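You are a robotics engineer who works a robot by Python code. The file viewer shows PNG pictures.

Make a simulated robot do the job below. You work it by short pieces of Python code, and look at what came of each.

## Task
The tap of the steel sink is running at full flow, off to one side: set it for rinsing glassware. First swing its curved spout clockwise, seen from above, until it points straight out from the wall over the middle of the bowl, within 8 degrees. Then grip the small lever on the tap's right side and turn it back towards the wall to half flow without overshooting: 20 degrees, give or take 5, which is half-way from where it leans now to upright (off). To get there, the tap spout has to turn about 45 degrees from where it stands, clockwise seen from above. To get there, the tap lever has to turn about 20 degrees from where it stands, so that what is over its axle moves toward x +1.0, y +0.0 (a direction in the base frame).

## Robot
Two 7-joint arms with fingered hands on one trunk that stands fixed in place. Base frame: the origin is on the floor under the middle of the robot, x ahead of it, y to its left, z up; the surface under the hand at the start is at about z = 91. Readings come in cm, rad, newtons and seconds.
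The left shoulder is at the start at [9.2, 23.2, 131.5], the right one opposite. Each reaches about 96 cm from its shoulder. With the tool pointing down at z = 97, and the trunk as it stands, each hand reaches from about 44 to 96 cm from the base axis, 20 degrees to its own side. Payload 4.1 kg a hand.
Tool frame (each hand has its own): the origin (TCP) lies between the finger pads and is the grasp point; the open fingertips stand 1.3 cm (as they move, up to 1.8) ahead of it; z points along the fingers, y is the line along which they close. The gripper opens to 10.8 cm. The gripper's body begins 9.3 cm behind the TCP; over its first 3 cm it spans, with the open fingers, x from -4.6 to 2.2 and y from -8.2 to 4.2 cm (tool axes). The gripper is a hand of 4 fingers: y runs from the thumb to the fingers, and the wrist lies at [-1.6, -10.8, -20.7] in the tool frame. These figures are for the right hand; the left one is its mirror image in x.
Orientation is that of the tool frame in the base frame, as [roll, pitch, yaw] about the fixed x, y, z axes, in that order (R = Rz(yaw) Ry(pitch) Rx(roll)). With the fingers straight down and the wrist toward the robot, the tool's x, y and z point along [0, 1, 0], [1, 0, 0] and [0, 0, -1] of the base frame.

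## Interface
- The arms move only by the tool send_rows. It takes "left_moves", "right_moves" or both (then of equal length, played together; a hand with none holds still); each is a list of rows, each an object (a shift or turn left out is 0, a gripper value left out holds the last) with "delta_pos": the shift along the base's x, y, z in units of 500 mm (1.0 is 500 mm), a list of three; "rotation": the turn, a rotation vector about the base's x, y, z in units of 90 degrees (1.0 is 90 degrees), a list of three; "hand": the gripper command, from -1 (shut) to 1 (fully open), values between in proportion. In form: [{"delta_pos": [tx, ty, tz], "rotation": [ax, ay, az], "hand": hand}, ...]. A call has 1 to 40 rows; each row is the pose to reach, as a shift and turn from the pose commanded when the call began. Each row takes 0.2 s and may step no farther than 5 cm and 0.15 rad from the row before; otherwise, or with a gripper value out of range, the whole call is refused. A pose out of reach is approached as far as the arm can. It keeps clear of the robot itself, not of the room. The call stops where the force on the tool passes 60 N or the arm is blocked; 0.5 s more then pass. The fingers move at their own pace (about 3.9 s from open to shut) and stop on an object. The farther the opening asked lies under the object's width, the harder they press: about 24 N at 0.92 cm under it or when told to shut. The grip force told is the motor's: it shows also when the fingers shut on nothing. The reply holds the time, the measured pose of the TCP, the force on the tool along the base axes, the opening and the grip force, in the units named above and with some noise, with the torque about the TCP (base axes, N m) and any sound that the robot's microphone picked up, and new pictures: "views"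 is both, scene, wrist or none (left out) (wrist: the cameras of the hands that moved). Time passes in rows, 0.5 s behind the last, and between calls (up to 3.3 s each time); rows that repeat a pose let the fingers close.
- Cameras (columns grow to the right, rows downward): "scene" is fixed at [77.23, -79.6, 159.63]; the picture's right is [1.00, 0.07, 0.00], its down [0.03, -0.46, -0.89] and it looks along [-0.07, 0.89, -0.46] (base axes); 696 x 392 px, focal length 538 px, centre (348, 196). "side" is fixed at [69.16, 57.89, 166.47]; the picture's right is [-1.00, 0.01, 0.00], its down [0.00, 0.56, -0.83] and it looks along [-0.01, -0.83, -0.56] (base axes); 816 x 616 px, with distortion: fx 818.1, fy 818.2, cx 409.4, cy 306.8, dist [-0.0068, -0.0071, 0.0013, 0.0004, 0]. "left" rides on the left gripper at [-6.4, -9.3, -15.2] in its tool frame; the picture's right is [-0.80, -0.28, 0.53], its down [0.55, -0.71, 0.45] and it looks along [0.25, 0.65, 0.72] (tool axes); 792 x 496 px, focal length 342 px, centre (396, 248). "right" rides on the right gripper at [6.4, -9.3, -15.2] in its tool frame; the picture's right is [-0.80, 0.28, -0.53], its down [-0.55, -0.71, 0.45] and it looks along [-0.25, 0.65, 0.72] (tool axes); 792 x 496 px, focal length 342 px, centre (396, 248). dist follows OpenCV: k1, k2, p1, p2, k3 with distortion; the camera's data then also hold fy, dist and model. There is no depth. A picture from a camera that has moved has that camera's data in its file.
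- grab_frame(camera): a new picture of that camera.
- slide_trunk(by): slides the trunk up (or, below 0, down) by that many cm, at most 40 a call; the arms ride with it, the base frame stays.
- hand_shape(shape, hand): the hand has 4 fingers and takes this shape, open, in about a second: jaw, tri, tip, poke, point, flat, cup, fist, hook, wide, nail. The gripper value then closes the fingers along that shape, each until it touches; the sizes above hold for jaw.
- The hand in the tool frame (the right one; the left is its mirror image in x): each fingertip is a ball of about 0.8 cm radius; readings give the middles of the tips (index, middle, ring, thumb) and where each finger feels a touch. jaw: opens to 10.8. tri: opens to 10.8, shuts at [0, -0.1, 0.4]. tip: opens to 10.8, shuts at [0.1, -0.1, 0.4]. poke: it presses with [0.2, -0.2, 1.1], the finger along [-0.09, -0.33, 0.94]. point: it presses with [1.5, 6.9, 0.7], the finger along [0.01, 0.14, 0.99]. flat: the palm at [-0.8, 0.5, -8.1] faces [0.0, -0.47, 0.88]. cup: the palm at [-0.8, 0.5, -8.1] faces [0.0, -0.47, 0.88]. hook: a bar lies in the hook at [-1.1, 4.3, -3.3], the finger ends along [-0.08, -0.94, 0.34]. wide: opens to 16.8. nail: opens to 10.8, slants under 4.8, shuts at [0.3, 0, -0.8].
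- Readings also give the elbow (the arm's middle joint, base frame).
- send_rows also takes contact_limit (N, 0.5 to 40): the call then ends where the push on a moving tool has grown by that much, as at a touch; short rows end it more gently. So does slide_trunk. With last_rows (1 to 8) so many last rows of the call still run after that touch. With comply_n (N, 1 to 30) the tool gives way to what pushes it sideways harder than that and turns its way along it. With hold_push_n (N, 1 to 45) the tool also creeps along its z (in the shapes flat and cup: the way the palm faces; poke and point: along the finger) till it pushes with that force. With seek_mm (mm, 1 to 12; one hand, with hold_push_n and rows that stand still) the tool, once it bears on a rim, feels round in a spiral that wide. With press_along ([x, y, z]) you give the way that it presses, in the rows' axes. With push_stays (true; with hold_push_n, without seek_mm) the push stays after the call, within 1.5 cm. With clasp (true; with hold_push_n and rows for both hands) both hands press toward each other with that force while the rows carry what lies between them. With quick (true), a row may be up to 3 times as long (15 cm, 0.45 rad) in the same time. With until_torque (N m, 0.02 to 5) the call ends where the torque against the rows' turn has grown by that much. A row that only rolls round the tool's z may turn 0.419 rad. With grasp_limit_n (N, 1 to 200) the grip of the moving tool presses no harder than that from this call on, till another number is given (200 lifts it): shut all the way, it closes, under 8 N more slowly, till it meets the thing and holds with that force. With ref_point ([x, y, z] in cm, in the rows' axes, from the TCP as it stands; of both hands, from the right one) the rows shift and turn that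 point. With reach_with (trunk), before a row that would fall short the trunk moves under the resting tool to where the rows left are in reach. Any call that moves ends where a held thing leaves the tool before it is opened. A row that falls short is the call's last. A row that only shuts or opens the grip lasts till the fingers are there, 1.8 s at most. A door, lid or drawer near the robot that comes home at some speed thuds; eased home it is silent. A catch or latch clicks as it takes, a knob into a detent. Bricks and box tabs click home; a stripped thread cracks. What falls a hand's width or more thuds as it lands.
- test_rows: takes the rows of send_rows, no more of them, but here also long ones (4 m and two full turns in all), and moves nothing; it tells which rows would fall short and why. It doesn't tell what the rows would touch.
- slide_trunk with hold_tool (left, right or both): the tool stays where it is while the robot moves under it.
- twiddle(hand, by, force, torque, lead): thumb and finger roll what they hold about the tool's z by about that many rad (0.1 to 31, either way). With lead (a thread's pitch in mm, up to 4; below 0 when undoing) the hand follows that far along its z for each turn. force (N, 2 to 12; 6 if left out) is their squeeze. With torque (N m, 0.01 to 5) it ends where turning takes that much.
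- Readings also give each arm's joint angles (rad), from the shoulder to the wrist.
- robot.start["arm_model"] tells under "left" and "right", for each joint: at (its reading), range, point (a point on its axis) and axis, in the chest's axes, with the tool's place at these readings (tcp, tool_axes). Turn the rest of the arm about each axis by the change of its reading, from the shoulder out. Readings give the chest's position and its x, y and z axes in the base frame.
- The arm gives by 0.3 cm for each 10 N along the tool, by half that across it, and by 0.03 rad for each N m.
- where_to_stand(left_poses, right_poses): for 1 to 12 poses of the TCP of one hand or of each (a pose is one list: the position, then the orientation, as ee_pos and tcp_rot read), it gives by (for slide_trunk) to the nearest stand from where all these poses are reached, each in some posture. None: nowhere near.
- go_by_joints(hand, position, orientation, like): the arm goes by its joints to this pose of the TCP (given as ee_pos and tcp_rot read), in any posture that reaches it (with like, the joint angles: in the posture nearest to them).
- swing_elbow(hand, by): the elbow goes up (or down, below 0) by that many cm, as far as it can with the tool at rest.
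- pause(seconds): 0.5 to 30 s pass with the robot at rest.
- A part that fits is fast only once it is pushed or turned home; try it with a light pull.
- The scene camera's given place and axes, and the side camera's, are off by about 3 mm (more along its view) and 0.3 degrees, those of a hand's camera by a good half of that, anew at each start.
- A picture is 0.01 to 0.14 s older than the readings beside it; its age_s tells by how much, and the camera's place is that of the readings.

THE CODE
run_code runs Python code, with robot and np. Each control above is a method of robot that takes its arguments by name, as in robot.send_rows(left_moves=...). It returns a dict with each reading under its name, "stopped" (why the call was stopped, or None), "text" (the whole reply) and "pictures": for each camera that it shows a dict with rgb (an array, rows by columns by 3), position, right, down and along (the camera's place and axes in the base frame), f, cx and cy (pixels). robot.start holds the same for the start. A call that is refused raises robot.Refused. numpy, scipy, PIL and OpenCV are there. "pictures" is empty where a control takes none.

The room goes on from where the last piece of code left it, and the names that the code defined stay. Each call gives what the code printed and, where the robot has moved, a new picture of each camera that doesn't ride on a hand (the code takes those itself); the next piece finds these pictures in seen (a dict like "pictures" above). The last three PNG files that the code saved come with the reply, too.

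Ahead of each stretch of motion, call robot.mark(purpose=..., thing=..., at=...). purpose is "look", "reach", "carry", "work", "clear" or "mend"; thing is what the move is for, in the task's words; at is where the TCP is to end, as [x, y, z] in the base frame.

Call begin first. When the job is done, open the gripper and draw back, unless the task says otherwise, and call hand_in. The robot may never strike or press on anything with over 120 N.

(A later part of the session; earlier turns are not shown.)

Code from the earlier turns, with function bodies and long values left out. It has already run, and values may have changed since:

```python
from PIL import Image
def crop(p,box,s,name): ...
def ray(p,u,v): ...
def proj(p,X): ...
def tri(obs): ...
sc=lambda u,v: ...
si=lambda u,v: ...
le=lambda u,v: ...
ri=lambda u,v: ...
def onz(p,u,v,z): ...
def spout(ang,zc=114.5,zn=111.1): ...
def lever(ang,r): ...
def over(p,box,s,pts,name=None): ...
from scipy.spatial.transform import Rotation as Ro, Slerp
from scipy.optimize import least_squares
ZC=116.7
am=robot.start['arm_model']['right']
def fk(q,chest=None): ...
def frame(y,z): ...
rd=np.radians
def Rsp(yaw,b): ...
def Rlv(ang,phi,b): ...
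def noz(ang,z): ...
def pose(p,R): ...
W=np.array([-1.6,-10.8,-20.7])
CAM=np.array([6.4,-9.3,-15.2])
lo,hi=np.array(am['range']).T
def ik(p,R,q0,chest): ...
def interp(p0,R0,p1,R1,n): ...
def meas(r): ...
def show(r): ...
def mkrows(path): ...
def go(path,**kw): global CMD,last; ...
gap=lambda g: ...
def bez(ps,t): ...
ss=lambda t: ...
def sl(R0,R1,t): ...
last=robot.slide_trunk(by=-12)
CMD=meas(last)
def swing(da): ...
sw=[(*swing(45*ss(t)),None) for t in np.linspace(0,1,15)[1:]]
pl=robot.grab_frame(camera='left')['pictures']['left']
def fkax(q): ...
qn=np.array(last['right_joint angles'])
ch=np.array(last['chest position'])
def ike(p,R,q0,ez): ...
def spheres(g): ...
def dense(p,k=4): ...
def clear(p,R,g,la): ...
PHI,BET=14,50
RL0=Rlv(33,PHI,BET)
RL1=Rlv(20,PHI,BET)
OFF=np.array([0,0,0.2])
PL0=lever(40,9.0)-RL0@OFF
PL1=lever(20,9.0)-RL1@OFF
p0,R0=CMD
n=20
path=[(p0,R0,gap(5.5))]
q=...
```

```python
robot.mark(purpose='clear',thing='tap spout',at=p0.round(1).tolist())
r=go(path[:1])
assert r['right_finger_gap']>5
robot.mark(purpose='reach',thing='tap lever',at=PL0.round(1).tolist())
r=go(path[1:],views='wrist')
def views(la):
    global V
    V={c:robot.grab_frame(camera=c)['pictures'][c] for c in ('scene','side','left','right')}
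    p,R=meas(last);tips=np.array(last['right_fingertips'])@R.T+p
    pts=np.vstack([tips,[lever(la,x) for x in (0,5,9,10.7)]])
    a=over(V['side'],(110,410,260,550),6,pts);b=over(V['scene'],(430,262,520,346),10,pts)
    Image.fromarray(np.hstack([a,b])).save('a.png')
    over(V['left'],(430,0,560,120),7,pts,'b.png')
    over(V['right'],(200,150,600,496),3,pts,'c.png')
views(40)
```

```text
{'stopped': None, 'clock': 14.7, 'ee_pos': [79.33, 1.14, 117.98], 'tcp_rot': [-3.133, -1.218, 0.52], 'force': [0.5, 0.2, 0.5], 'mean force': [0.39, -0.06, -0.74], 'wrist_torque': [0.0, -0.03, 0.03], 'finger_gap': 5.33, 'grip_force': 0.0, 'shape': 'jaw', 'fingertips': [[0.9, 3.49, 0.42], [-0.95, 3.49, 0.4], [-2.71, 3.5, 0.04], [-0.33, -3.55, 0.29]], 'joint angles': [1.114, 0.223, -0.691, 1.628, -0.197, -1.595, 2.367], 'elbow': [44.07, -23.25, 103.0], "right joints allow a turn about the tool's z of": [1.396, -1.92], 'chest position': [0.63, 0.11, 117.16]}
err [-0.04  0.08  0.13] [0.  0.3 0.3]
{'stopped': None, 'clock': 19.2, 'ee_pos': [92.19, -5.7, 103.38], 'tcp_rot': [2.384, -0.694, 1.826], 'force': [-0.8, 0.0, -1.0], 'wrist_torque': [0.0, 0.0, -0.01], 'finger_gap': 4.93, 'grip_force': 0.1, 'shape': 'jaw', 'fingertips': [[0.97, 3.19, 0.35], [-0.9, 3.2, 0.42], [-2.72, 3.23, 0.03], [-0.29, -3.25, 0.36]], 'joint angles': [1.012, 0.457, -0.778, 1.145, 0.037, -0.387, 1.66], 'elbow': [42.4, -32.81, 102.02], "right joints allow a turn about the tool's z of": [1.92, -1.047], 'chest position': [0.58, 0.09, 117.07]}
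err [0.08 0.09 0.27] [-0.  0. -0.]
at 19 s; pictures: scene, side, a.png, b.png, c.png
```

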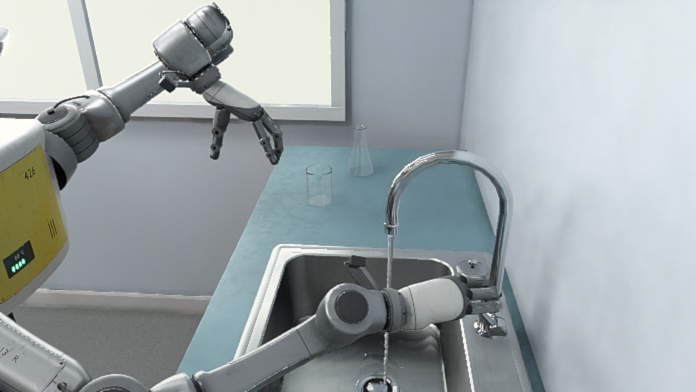

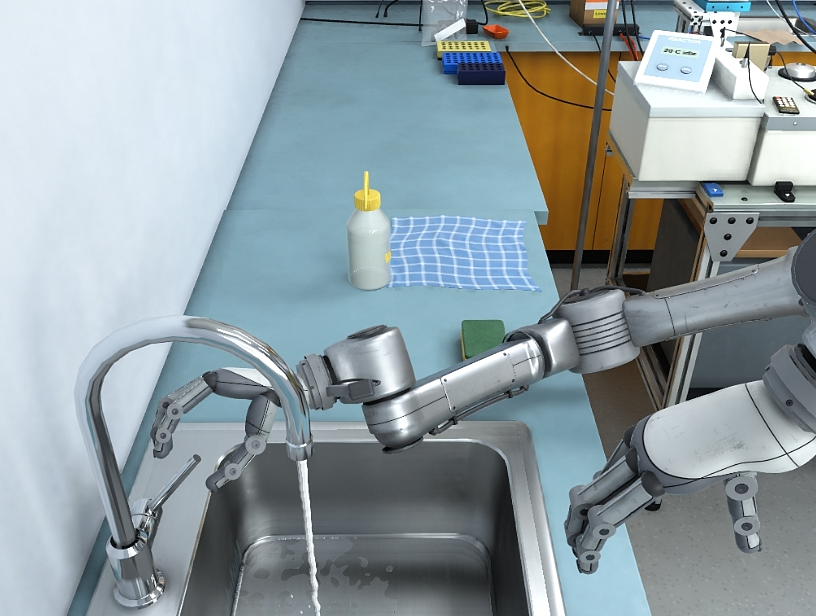

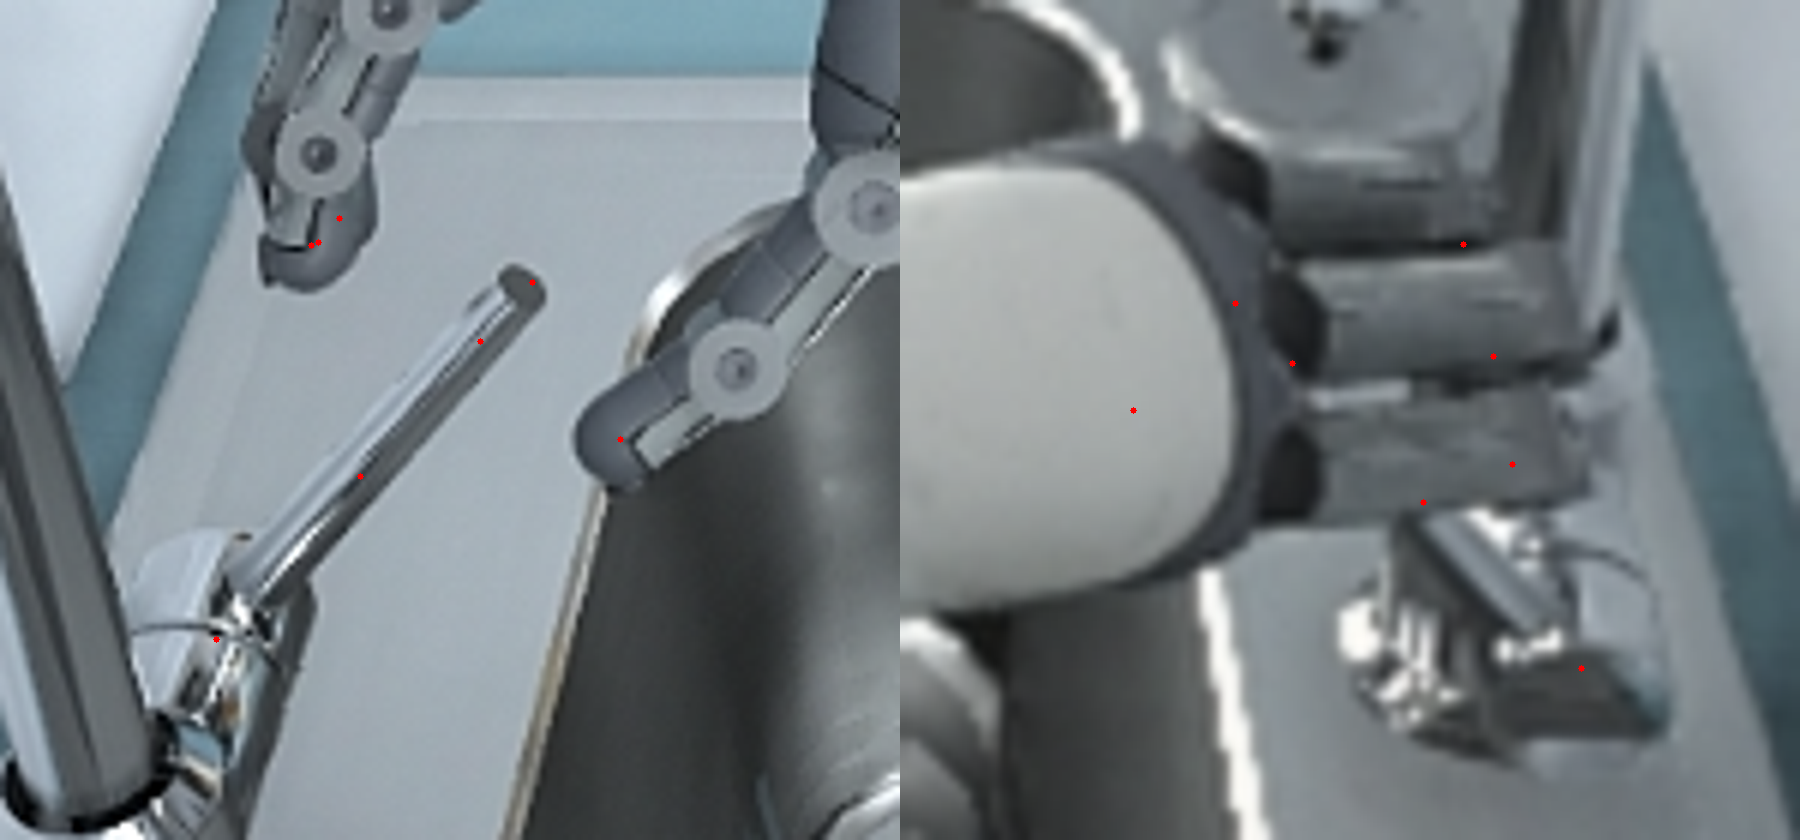

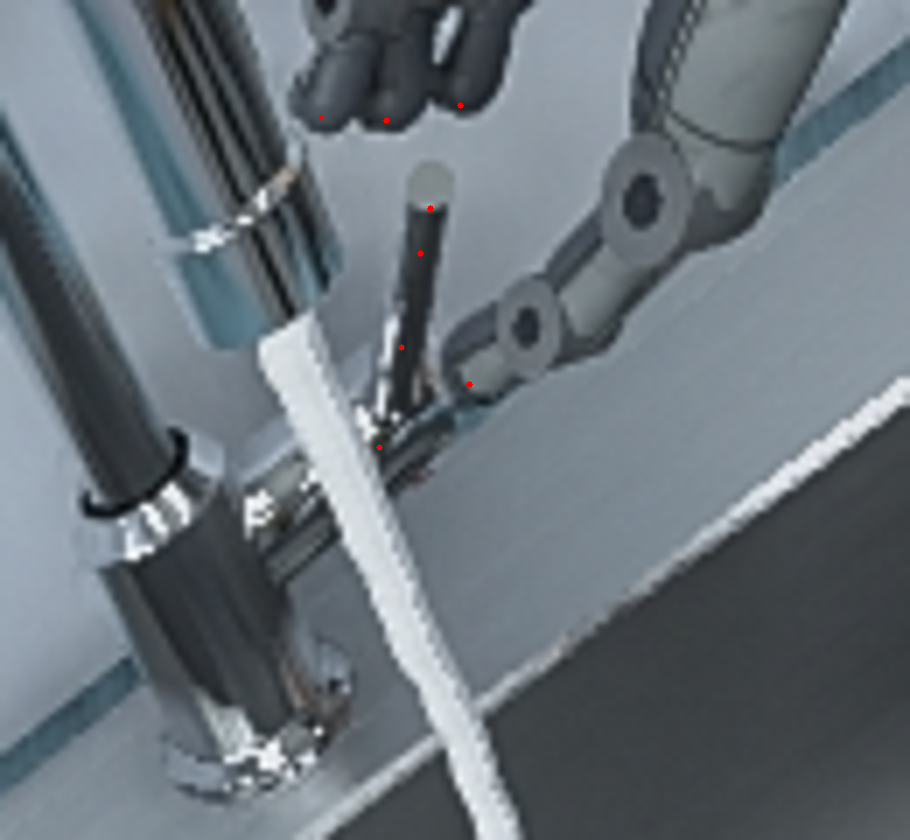

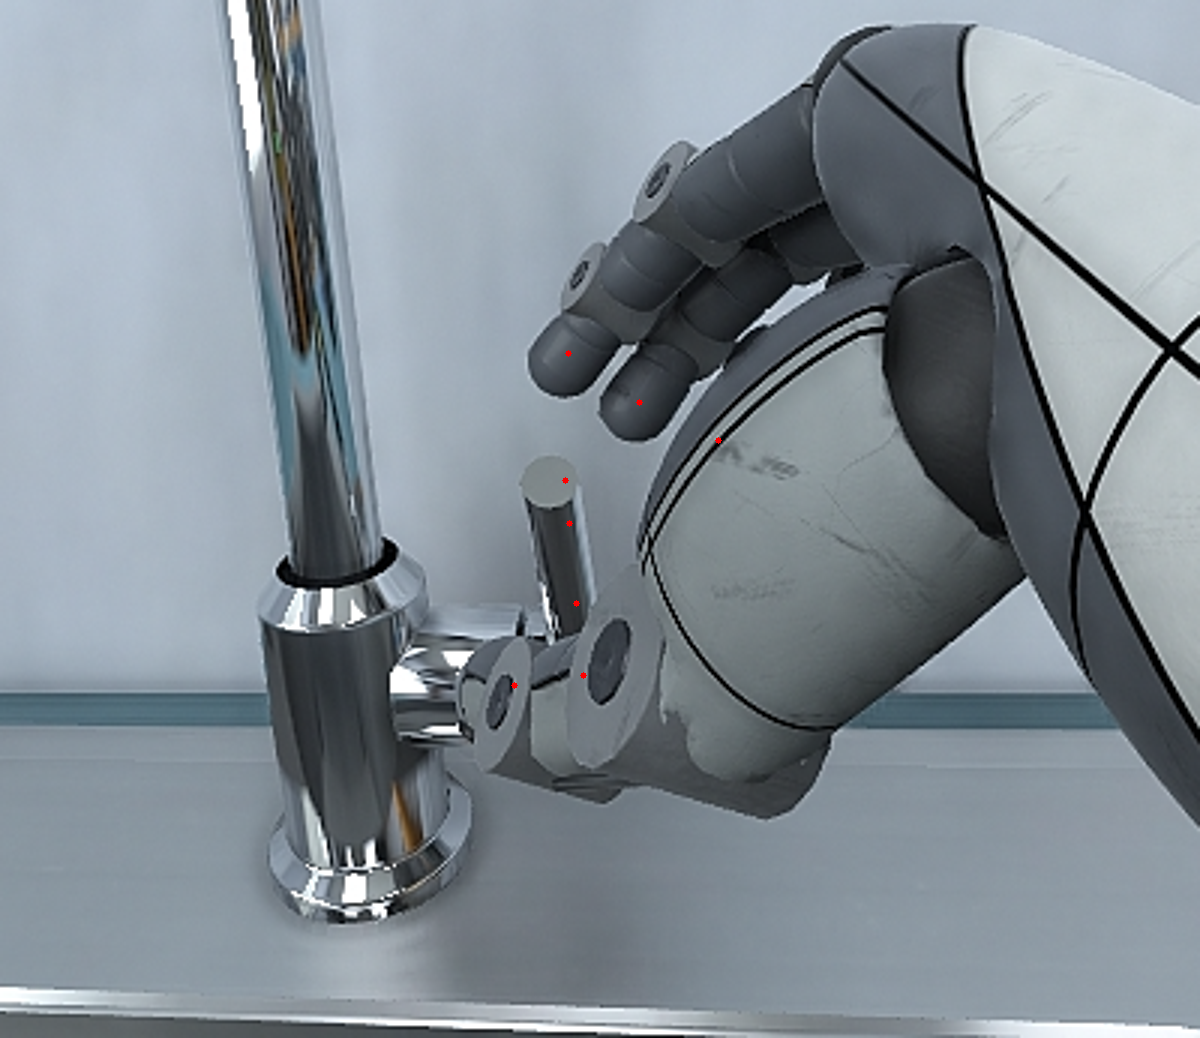

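```python
tipL,res=tri([(V['side'],110+(522+5)/6,410+(286-2)/6),(V['left'],430+(430-1)/7,(186+18)/7),(V['right'],200+(549+3)/3,150+(481-4)/3)])
print(tipL,res,lever(40,10.7))
p,R=meas(last)
a=(lever(40,10.7)-lever(40,0));a/=np.linalg.norm(a)
print('tip in tool',(R.T@(tipL-p)).round(2),'grip pt in tool',(R.T@(tipL-1.7*a-p)).round(2),'axis',(R.T@a).round(2))
print('cam implied tcp',V['right']['position']-R@CAM, p)
# axle height from right camera: hub edges
def onx(p,u,v,x):
    o,d=ray(p,u,v);return (o+d*(x-o[0])/d[0]).round(2)
print(onx(V['right'],200+455/3,150+606/3,98),onx(V['right'],200+455/3,150+745/3,98))
```

```text
[ 91.13  -5.69 104.39] [array([ 0.5, -0.1]), array([-0.8,  0.7]), array([ 2.1, -0.5])] [ 91.12217258  -5.8095     104.29667554]
tip in tool [ 0.86 -0.33 -1.14] grip pt in tool [-0.08 -0.17  0.27] axis [ 0.55 -0.1  -0.83]
cam implied tcp [ 92.06510024  -5.69882581 103.50051752] [ 92.19  -5.7  103.38]
[98.   -1.77 98.06] [98.   -1.39 94.07]
at 19 s; pictures: none, as the robot has not moved
```

```python
r=go([(PL0,RL0,-1)]*2,grasp_limit_n=10)
views(40)
```

```text
{'stopped': None, 'clock': 22.1, 'ee_pos': [92.19, -5.69, 103.36], 'tcp_rot': [2.384, -0.694, 1.826], 'force': [-0.2, 0.9, 0.4], 'mean force': [0.2, 0.15, 0.3], 'wrist_torque': [-0.01, -0.01, 0.0], 'finger_gap': 0.48, 'grip_force': 8.2, 'shape': 'jaw', 'fingertips': [[0.91, 0.5, 0.42], [-0.97, 0.91, 0.33], [-2.64, 0.09, 0.0], [0.01, -1.39, 0.36]], 'touch': [[0.55, 0.18, 0.25], [-0.68, 0.39, 0.55], None, [0.12, -0.73, 0.24]], 'joint angles': [1.011, 0.456, -0.778, 1.145, 0.035, -0.387, 1.66], 'elbow': [42.22, -32.58, 101.5], "right joints allow a turn about the tool's z of": [1.92, -1.047], 'chest position': [0.59, 0.1, 117.07]}
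err [0.08 0.1  0.25] [-0.  0. -0.]
at 22 s; pictures: scene, side, a.png, b.png, c.png
```

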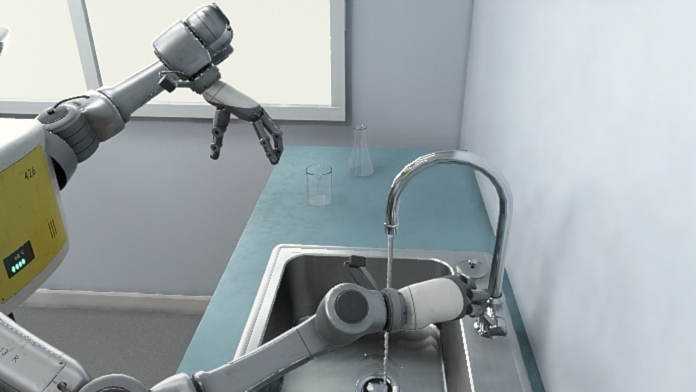

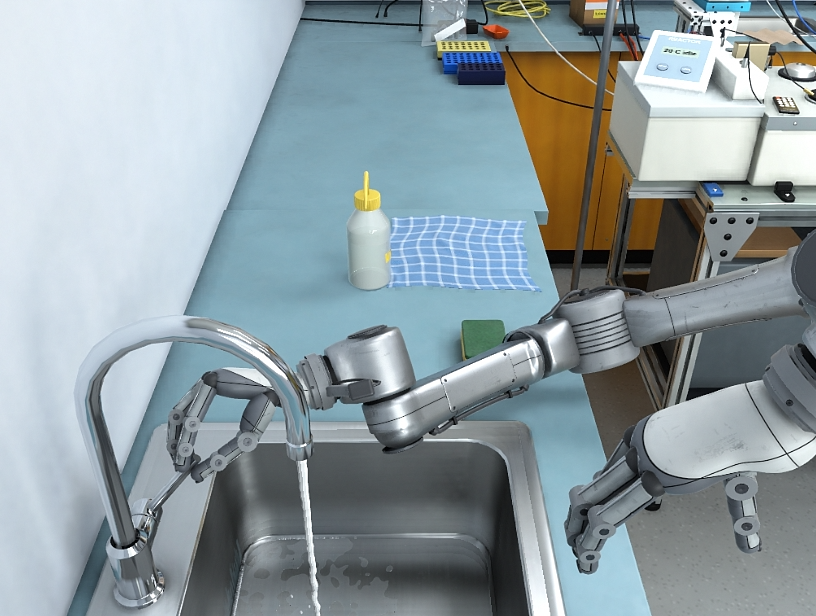

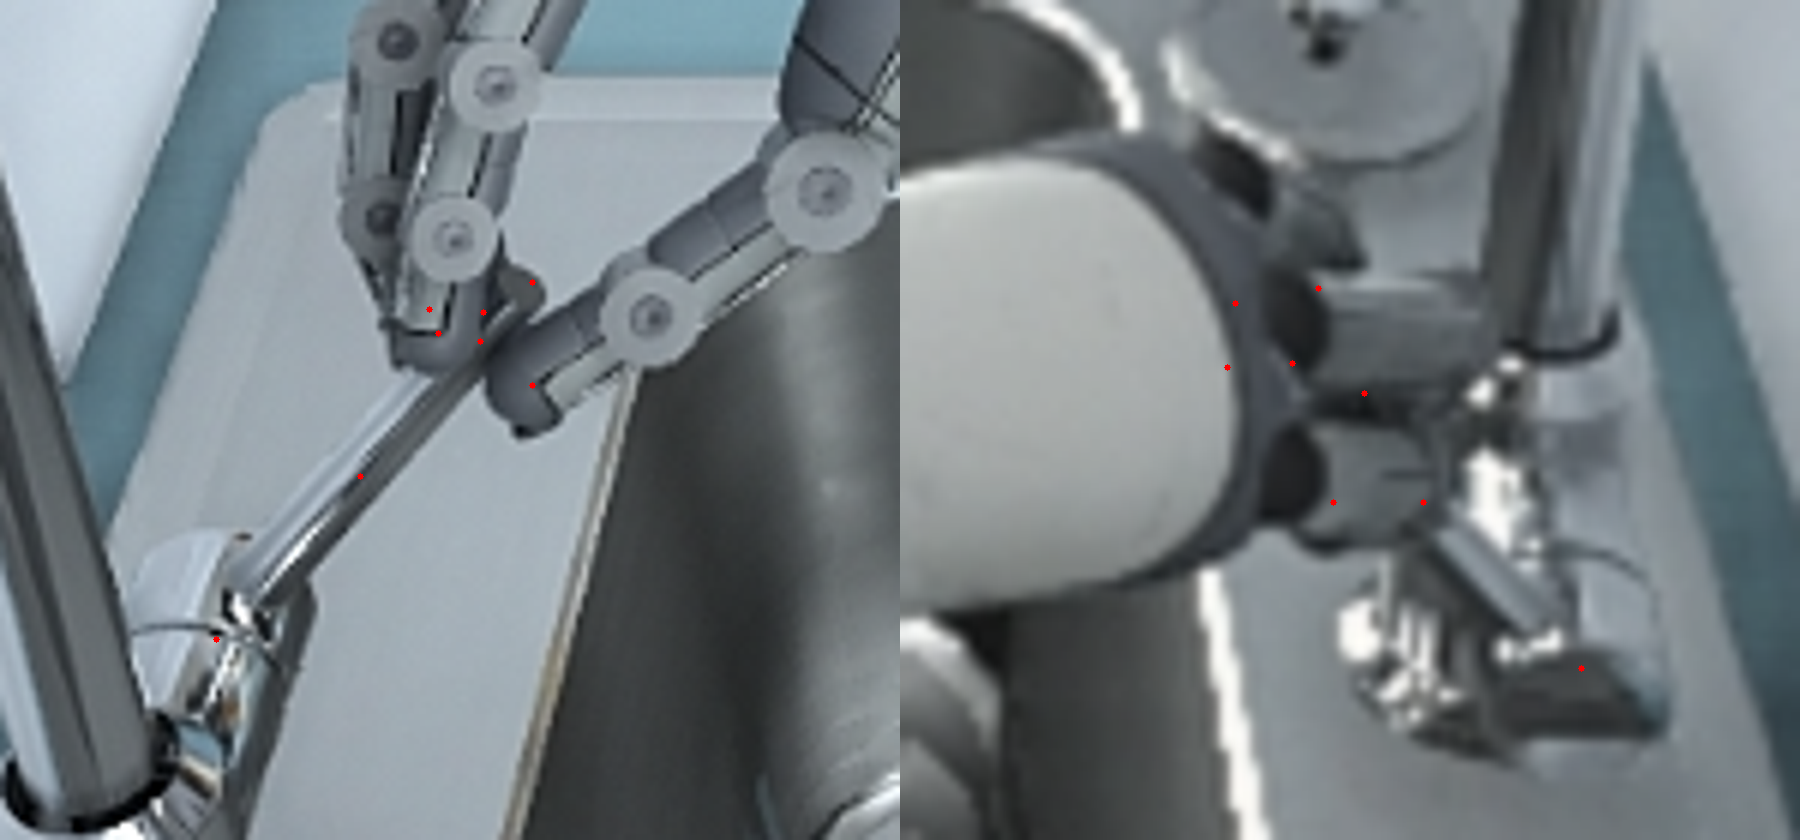

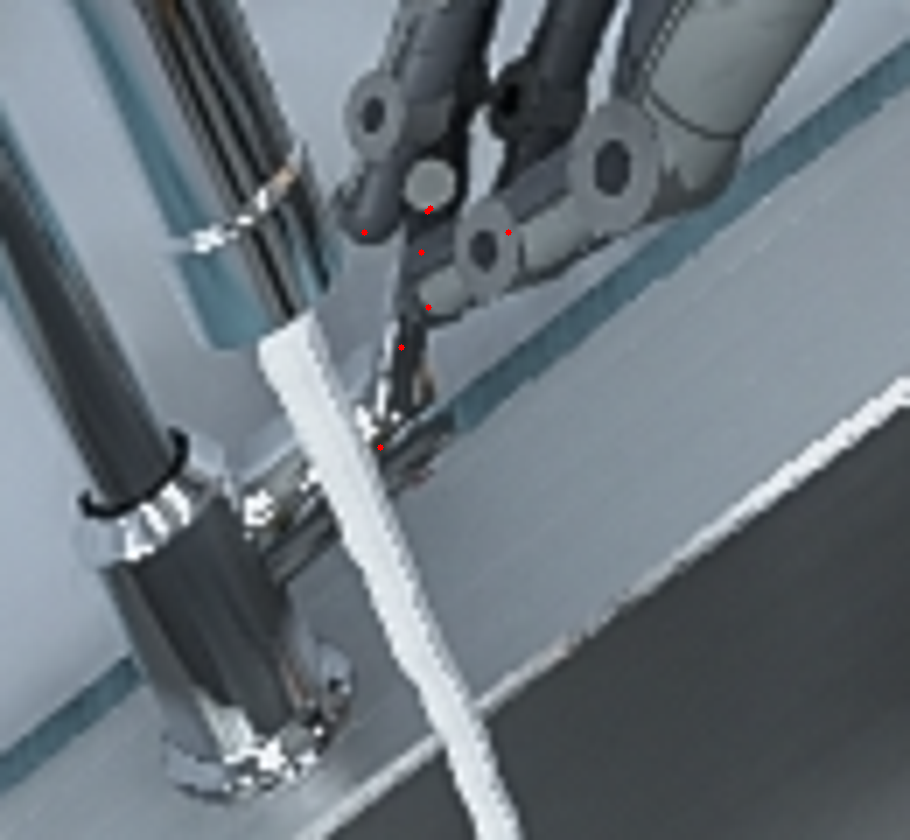

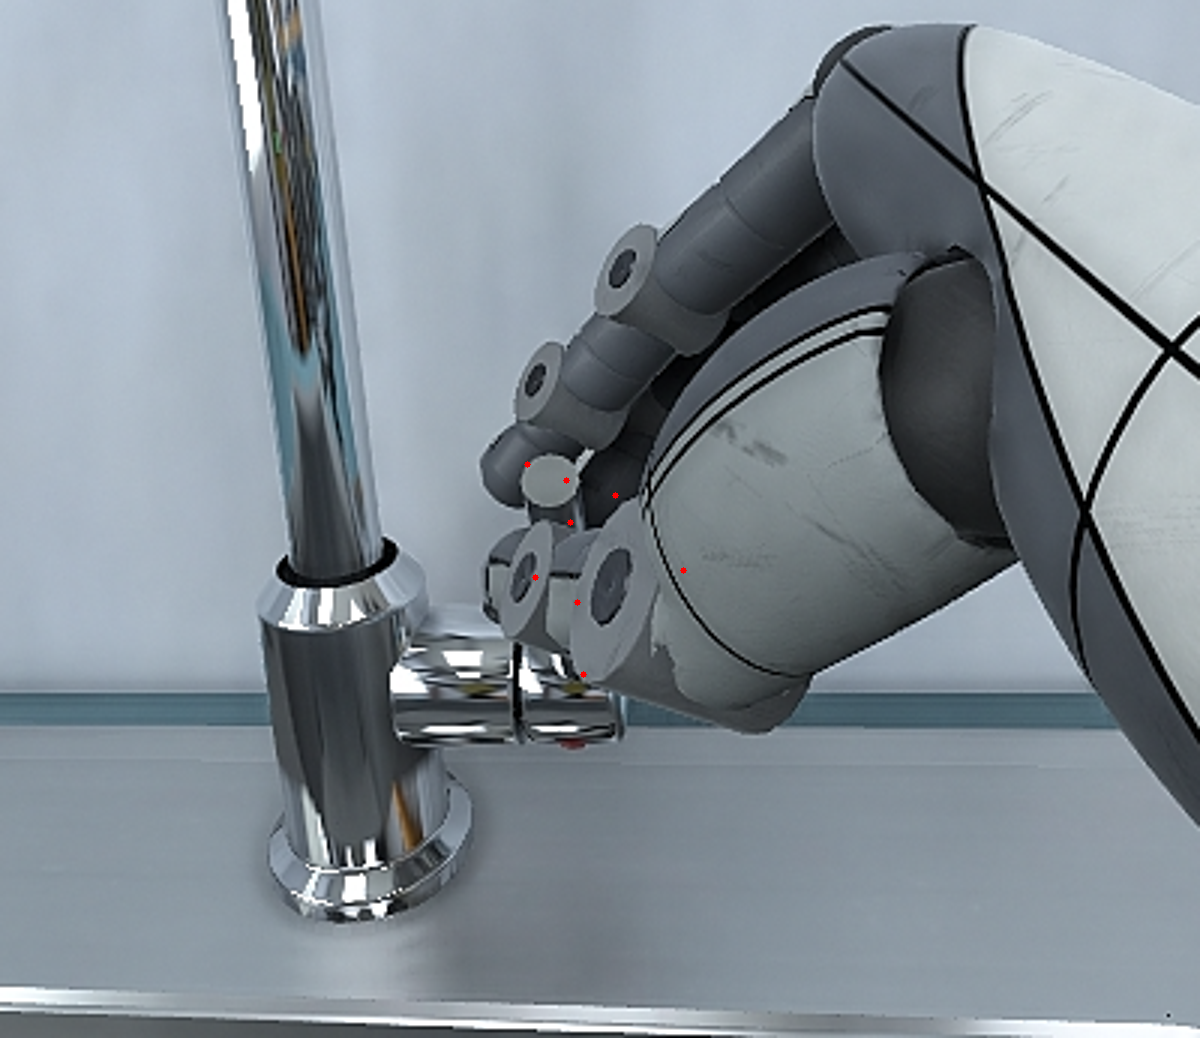

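```python
cL=np.array([97.95,0,95.9])
def turn(da,k=1.0):
    Q=Ro.from_euler('y',rd(da)).as_matrix()
    return cL+Q@(PL0-cL),Ro.from_euler('y',rd(da*k)).as_matrix()@RL0
for k in (1.0,0.65):
    tp=[(*turn(19.7*ss(t),k),None) for t in np.linspace(0,1,12)[1:]]
    tx=robot.test_rows(right_moves=mkrows(tp+[(*turn(24,k),None)]))['text'];print(k,tx,clear(*tp[-1][:2],1,20))
    if tx.startswith('every row'):break
else: raise SystemExit
robot.mark(purpose='work',thing='tap lever',at=tp[-1][0].round(1).tolist())
r=go(tp)
views(20)
```

```text
1.0 every row is in reach
right fingertips at the last pose, as now bent (base frame): [[96.1, -5.0, 105.4], [96.4, -6.5, 104.2], [95.3, -7.8, 103.2], [94.3, -5.3, 104.6]] {'spout': 4.2, 'stream': 8.9, 'lever': -0.1, 'wall': 6.0}
{'stopped': None, 'clock': 24.8, 'ee_pos': [94.72, -5.68, 104.97], 'tcp_rot': [2.835, -0.731, 1.53], 'force': [-4.6, 3.2, 0.7], 'wrist_torque': [-0.01, 0.04, 0.01], 'finger_gap': 0.45, 'grip_force': 10.0, 'shape': 'jaw', 'fingertips': [[0.95, 0.45, 0.39], [-0.96, 0.75, 0.39], [-2.64, 0.09, 0.0], [-0.03, -1.41, 0.29]], 'touch': [[0.5, 0.01, 0.23], [-0.75, 0.29, 0.56], None, [0.05, -0.81, 0.18]], 'joint angles': [1.34, 0.543, -1.136, 1.0, 0.853, -0.518, 1.45], 'elbow': [45.92, -31.79, 113.39], "right joints allow a turn about the tool's z of": [0.873, -0.349], 'chest position': [0.52, 0.04, 117.13]}
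err [-0.16  0.11  0.32] [-0.  -0.1  0.1]
at 25 s; pictures: scene, side, a.png, b.png, c.png
```

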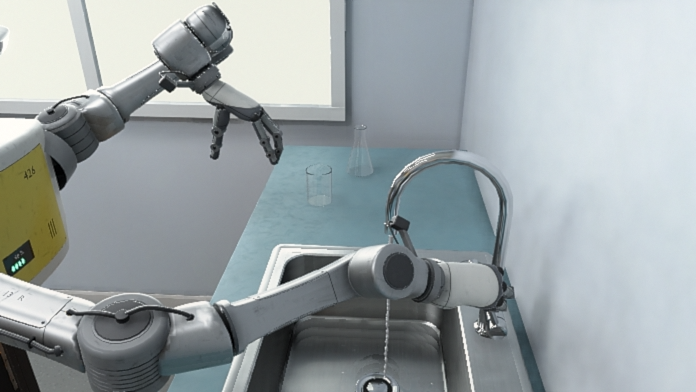

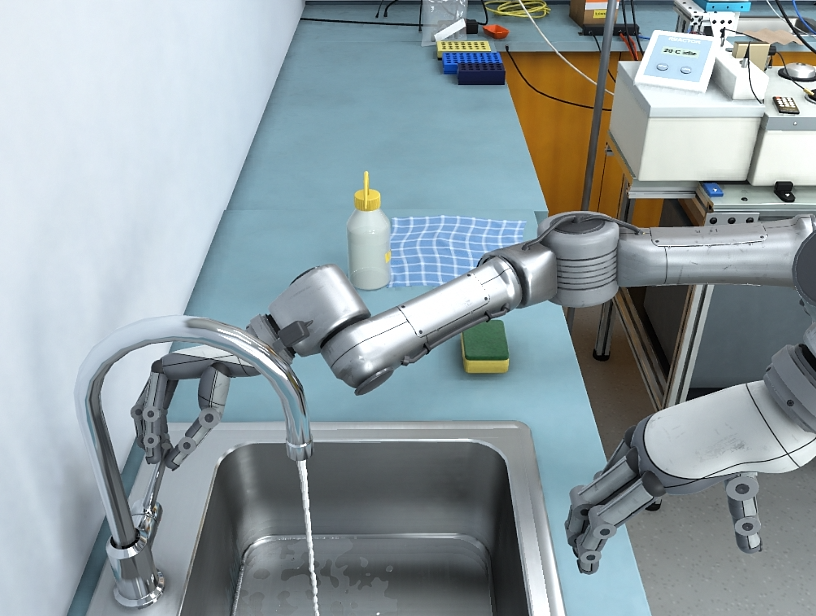

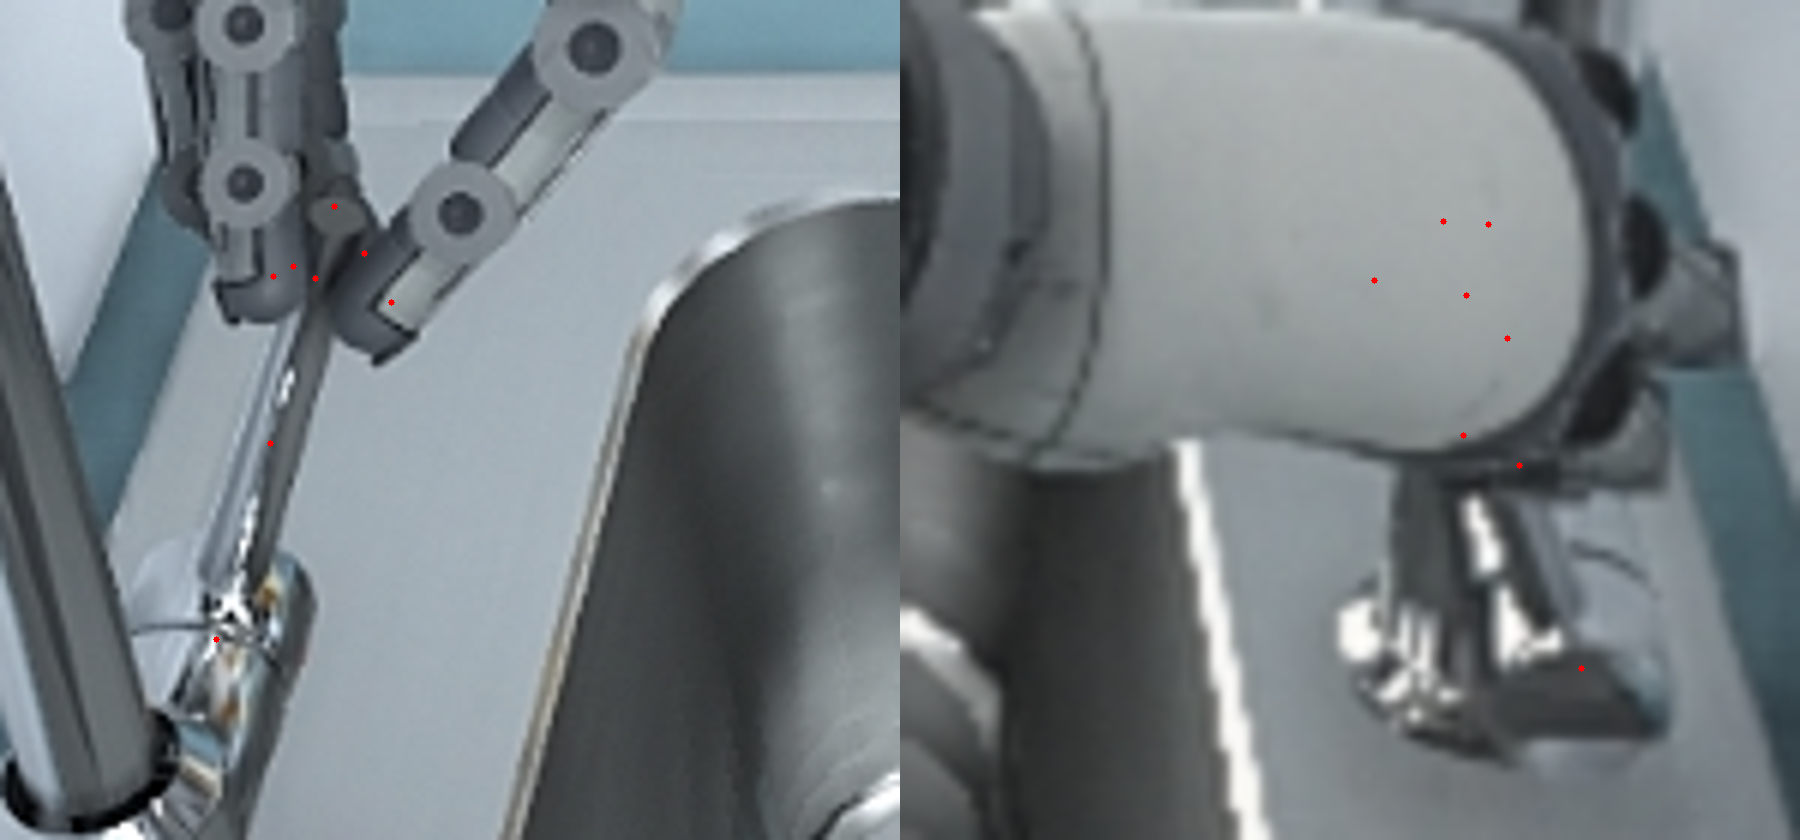

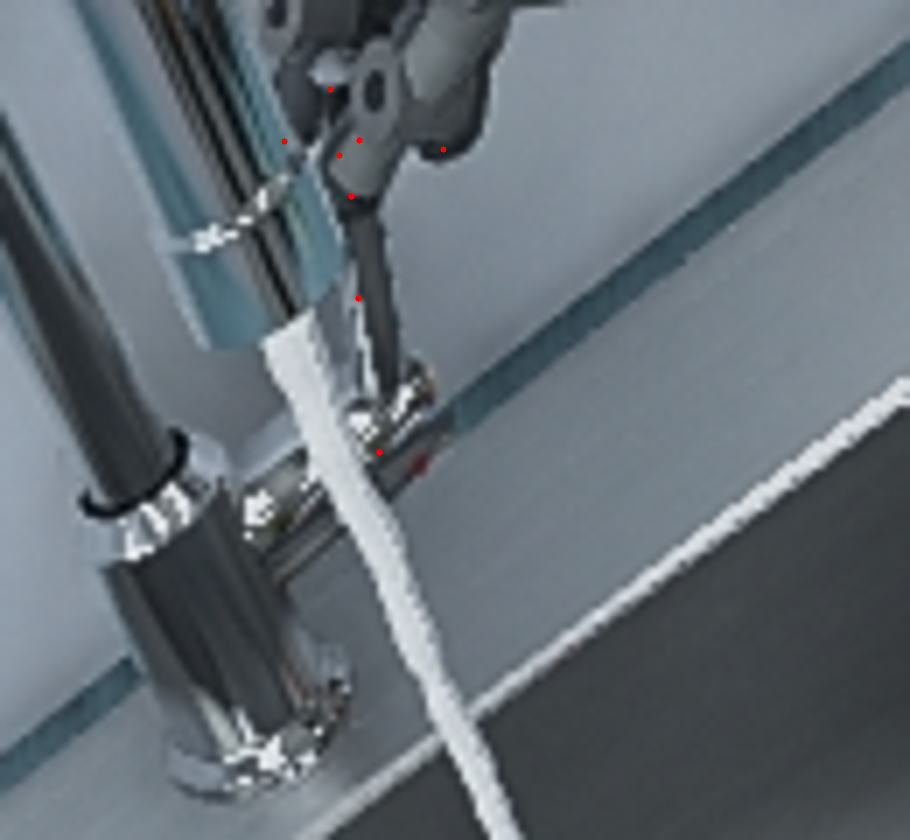

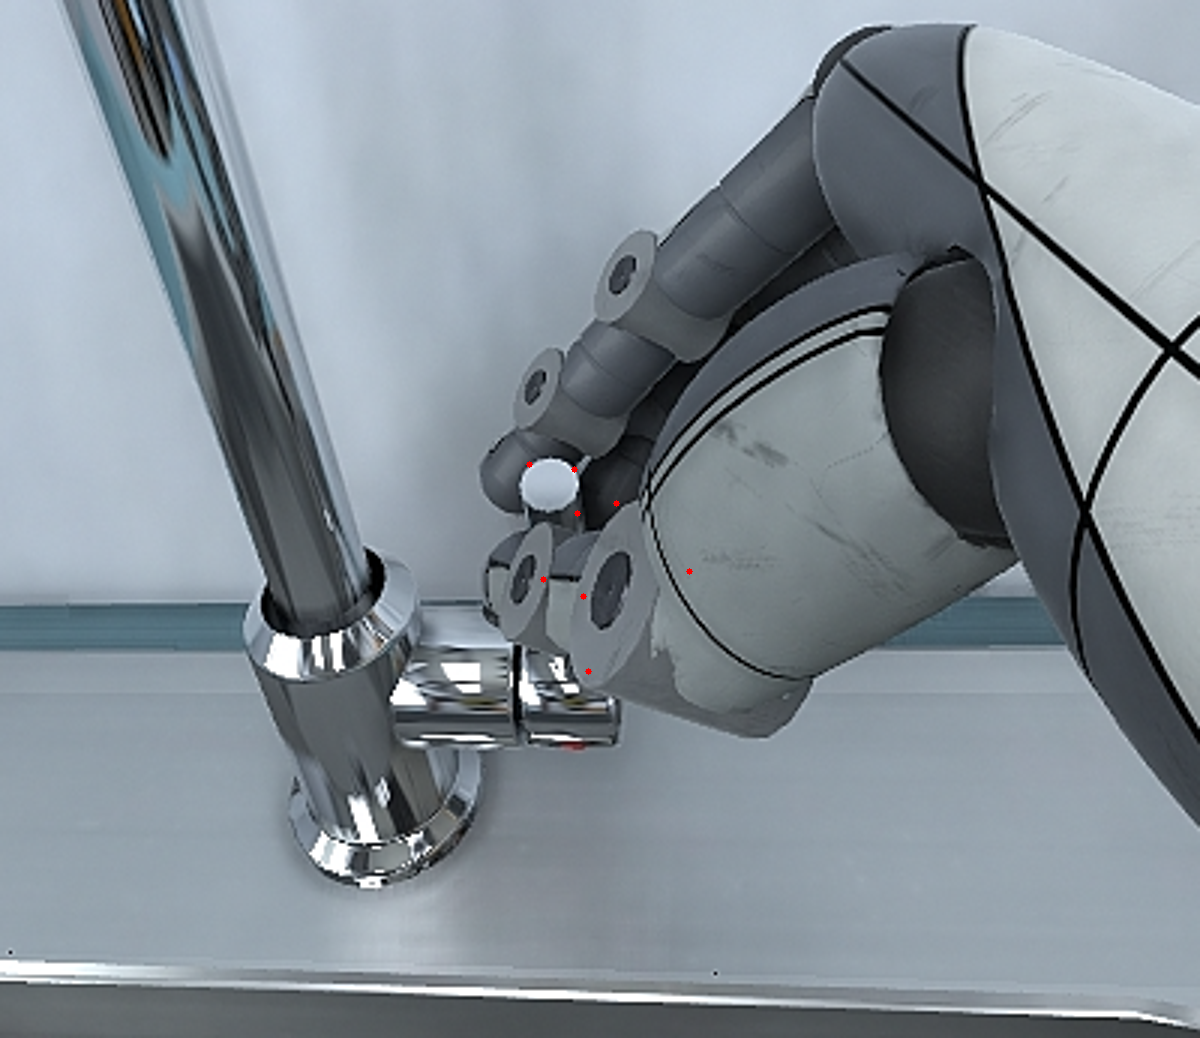

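```python
p0,R0=CMD
pe=np.array([79,-21,117.])
back=[(bez([p0,p0-10*R0[:,2],pe],ss(t)),R0,gap(4.5+3.5*t)) for t in np.linspace(0,1,12)[1:]]
cl=[clear(p,R,(h+1)*5.4,21.3) for p,R,h in back]
print({k:min(c[k] for c in cl) for k in cl[0]})
tx=robot.test_rows(right_moves=mkrows(back))['text'];print(tx)
assert tx.startswith('every row') and min(min(c.values()) for c in cl)>1
robot.mark(purpose='clear',thing='tap lever',at=pe.tolist())
r=go([(p0,R0,gap(4.5))]+back)
views(21)
sideP=V['side'];sceneP=V['scene']
crop(sceneP,(370,140,530,350),5,'b.png');crop(sideP,(50,300,350,616),3,'c.png')
```

```text
{'spout': 4.7, 'stream': 9.3, 'lever': 1.6, 'wall': 5.1}
every row is in reach
right fingertips at the last pose, as now bent (base frame): [[79.5, -20.2, 117.5], [79.8, -21.7, 116.4], [78.9, -23.0, 115.4], [77.7, -20.5, 116.6]]
{'stopped': None, 'clock': 30.1, 'ee_pos': [78.99, -21.0, 117.1], 'tcp_rot': [2.837, -0.73, 1.527], 'force': [0.7, 0.4, 0.3], 'wrist_torque': [0.0, 0.01, 0.02], 'finger_gap': 8.26, 'grip_force': 0.0, 'shape': 'jaw', 'fingertips': [[0.91, 4.82, 0.48], [-0.96, 4.86, 0.37], [-2.84, 4.81, 0.08], [-0.56, -4.78, 0.39]], 'joint angles': [1.227, 1.176, -0.97, 1.803, 0.963, -0.75, 1.573], 'elbow': [34.47, -52.22, 119.87], "right joints allow a turn about the tool's z of": [2.269, -0.524], 'chest position': [0.42, 0.05, 117.1]}
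err [-0.01  0.    0.1 ] [-0.1  0.  -0. ]
at 30 s; pictures: scene, side, a.png, b.png, c.png
```

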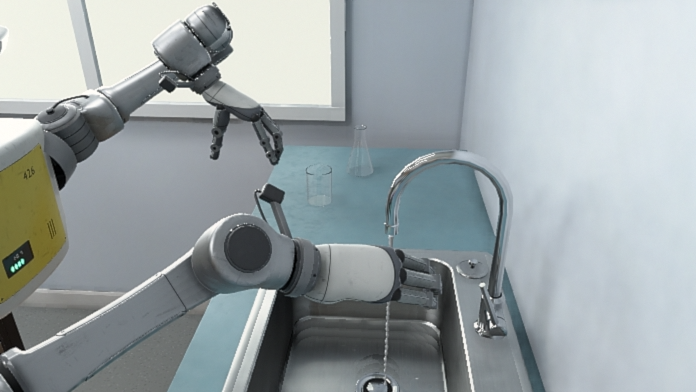

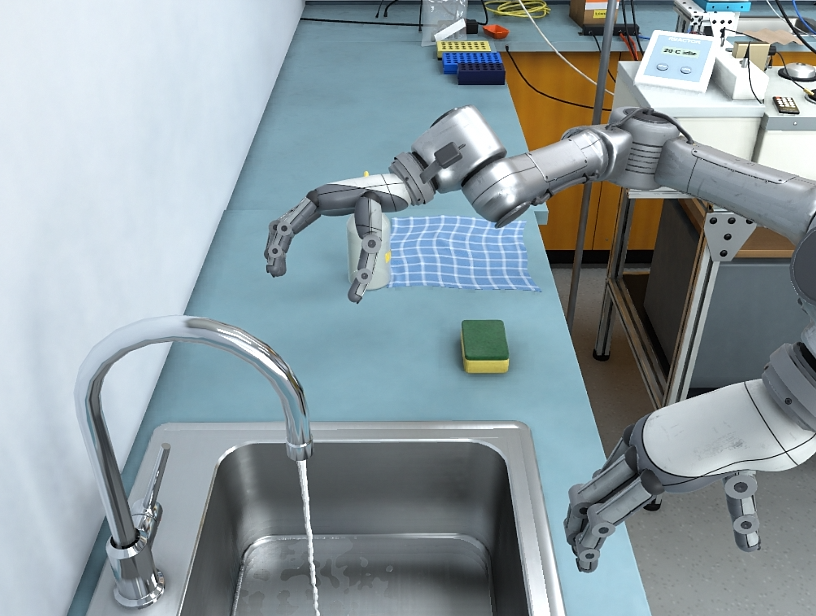

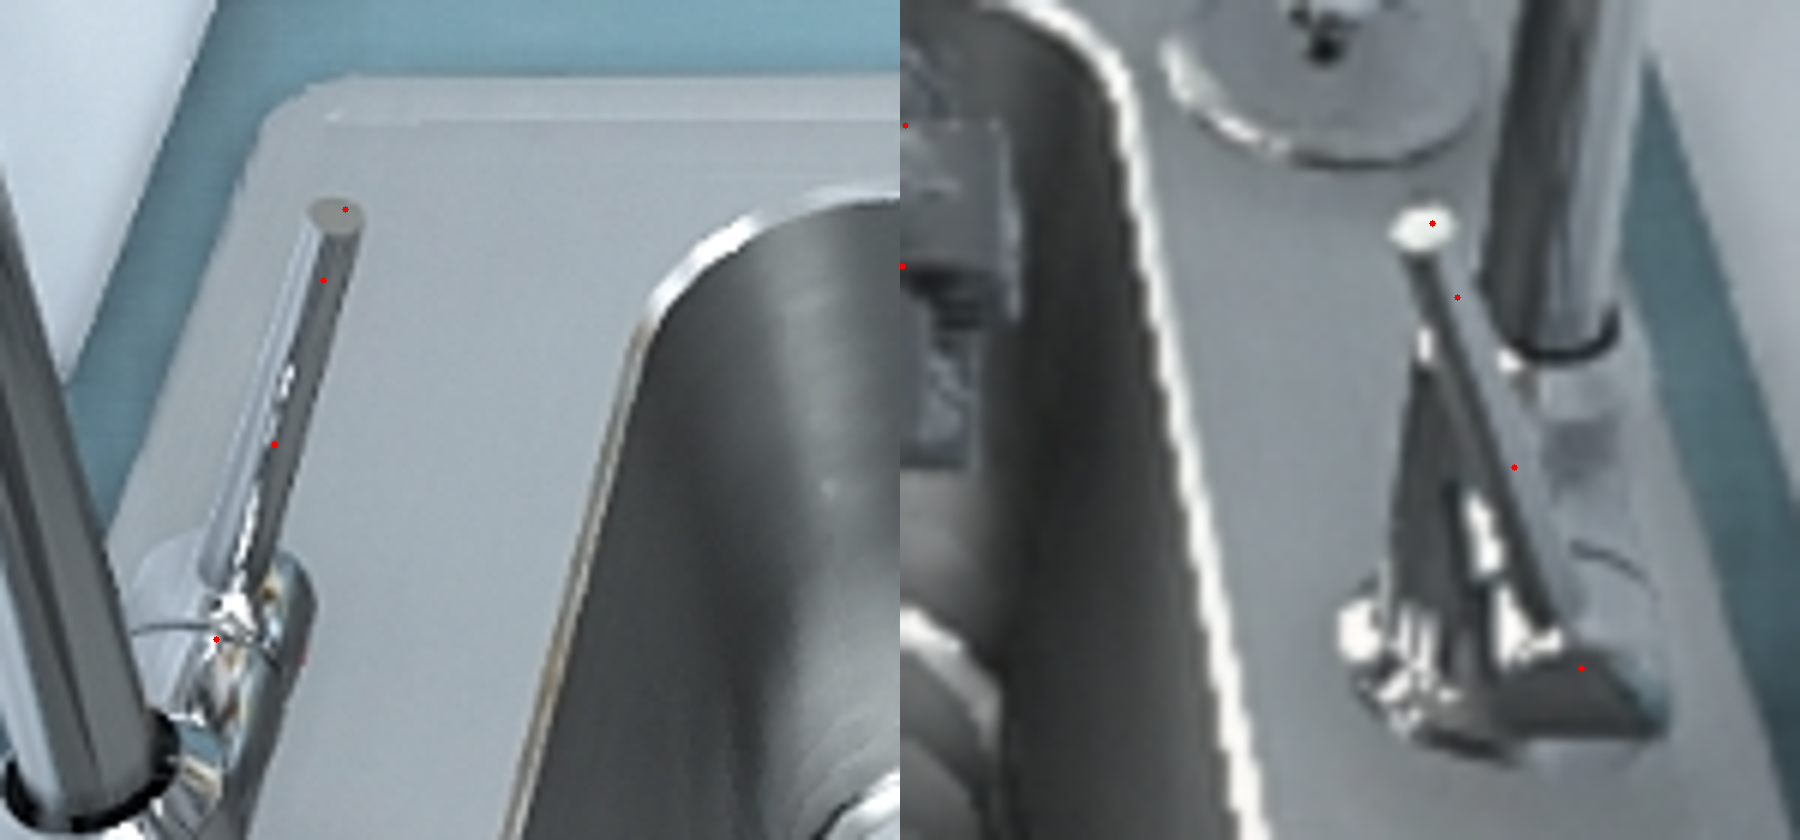

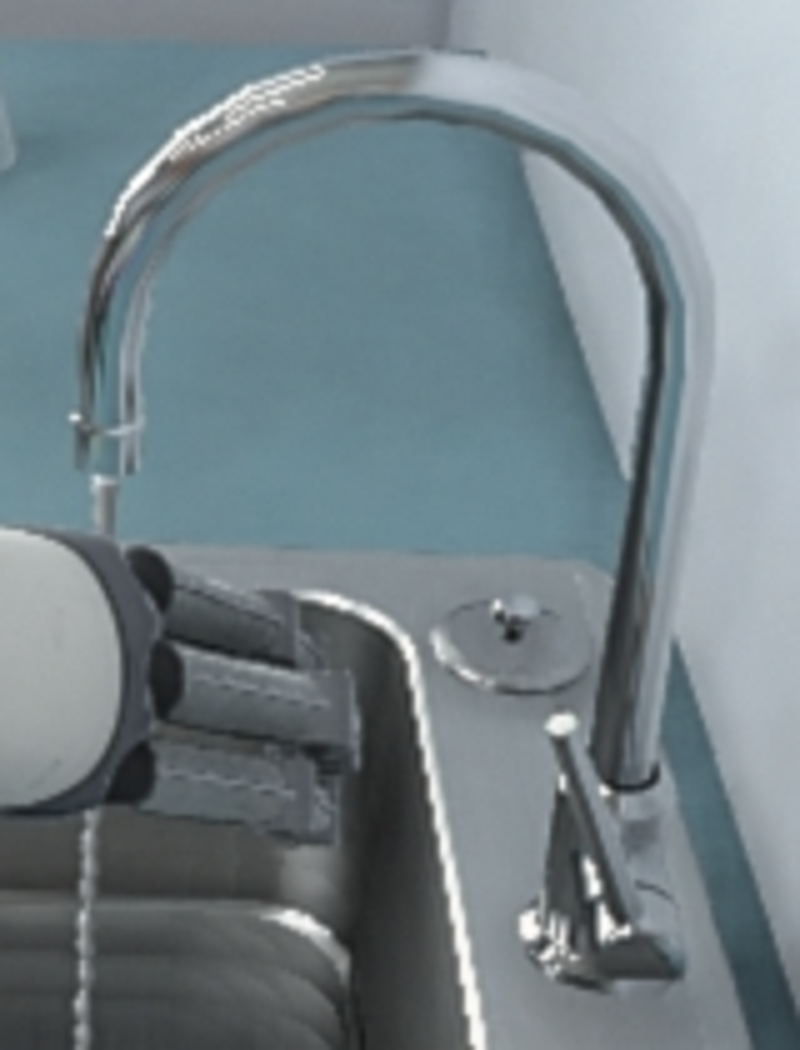

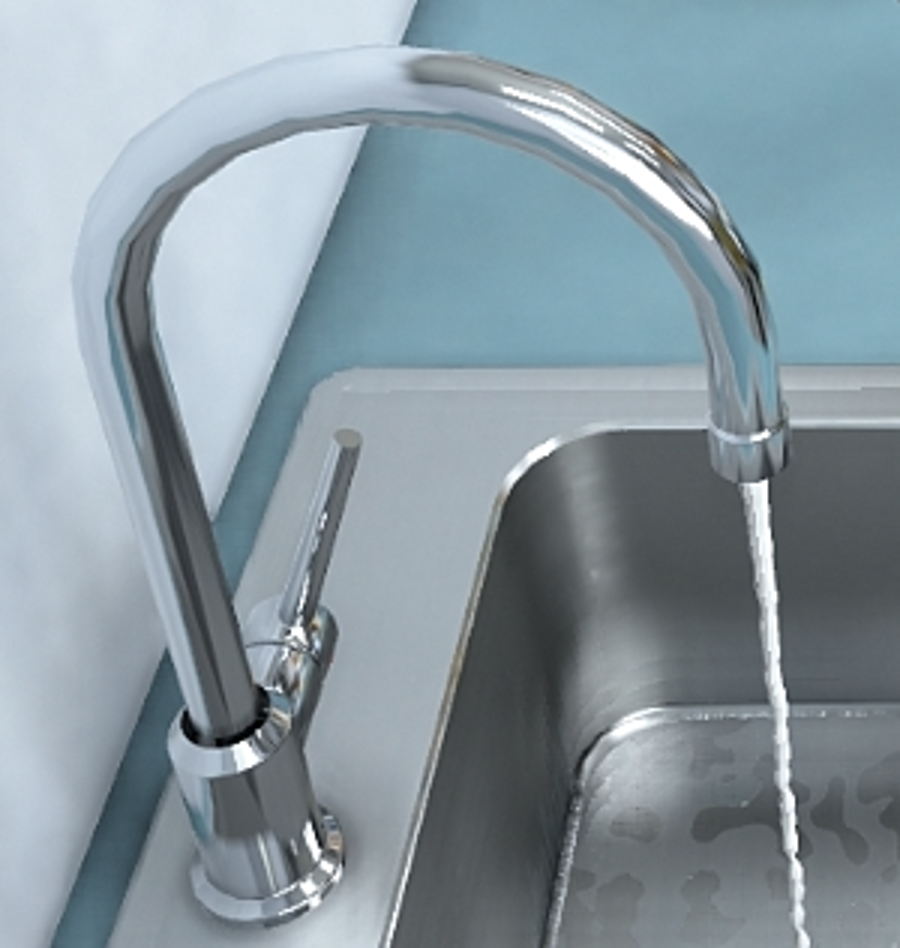

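```python
N,_=tri([(sceneP,370+107/5,140+465/5),(sideP,50+751/3,300+463/3)])
T,_=tri([(sceneP,430+522/10,262+228/10),(sideP,110+336/6,410+216/6)])
print('spout deg',np.degrees(np.arctan2(0.9-N[1],98.04-N[0])),N)
print('lever deg',np.degrees(np.arctan2(98.04-T[0],T[2]-96.1)),T)
```

```text
spout deg -0.3002895959223145 [ 78.96   1.   111.21]
lever deg 21.390298767810997 [ 94.17  -5.7  105.98]
at 30 s; pictures: none, as the robot has not moved
```

Request:
hand_in()

```text
Handed in.
```

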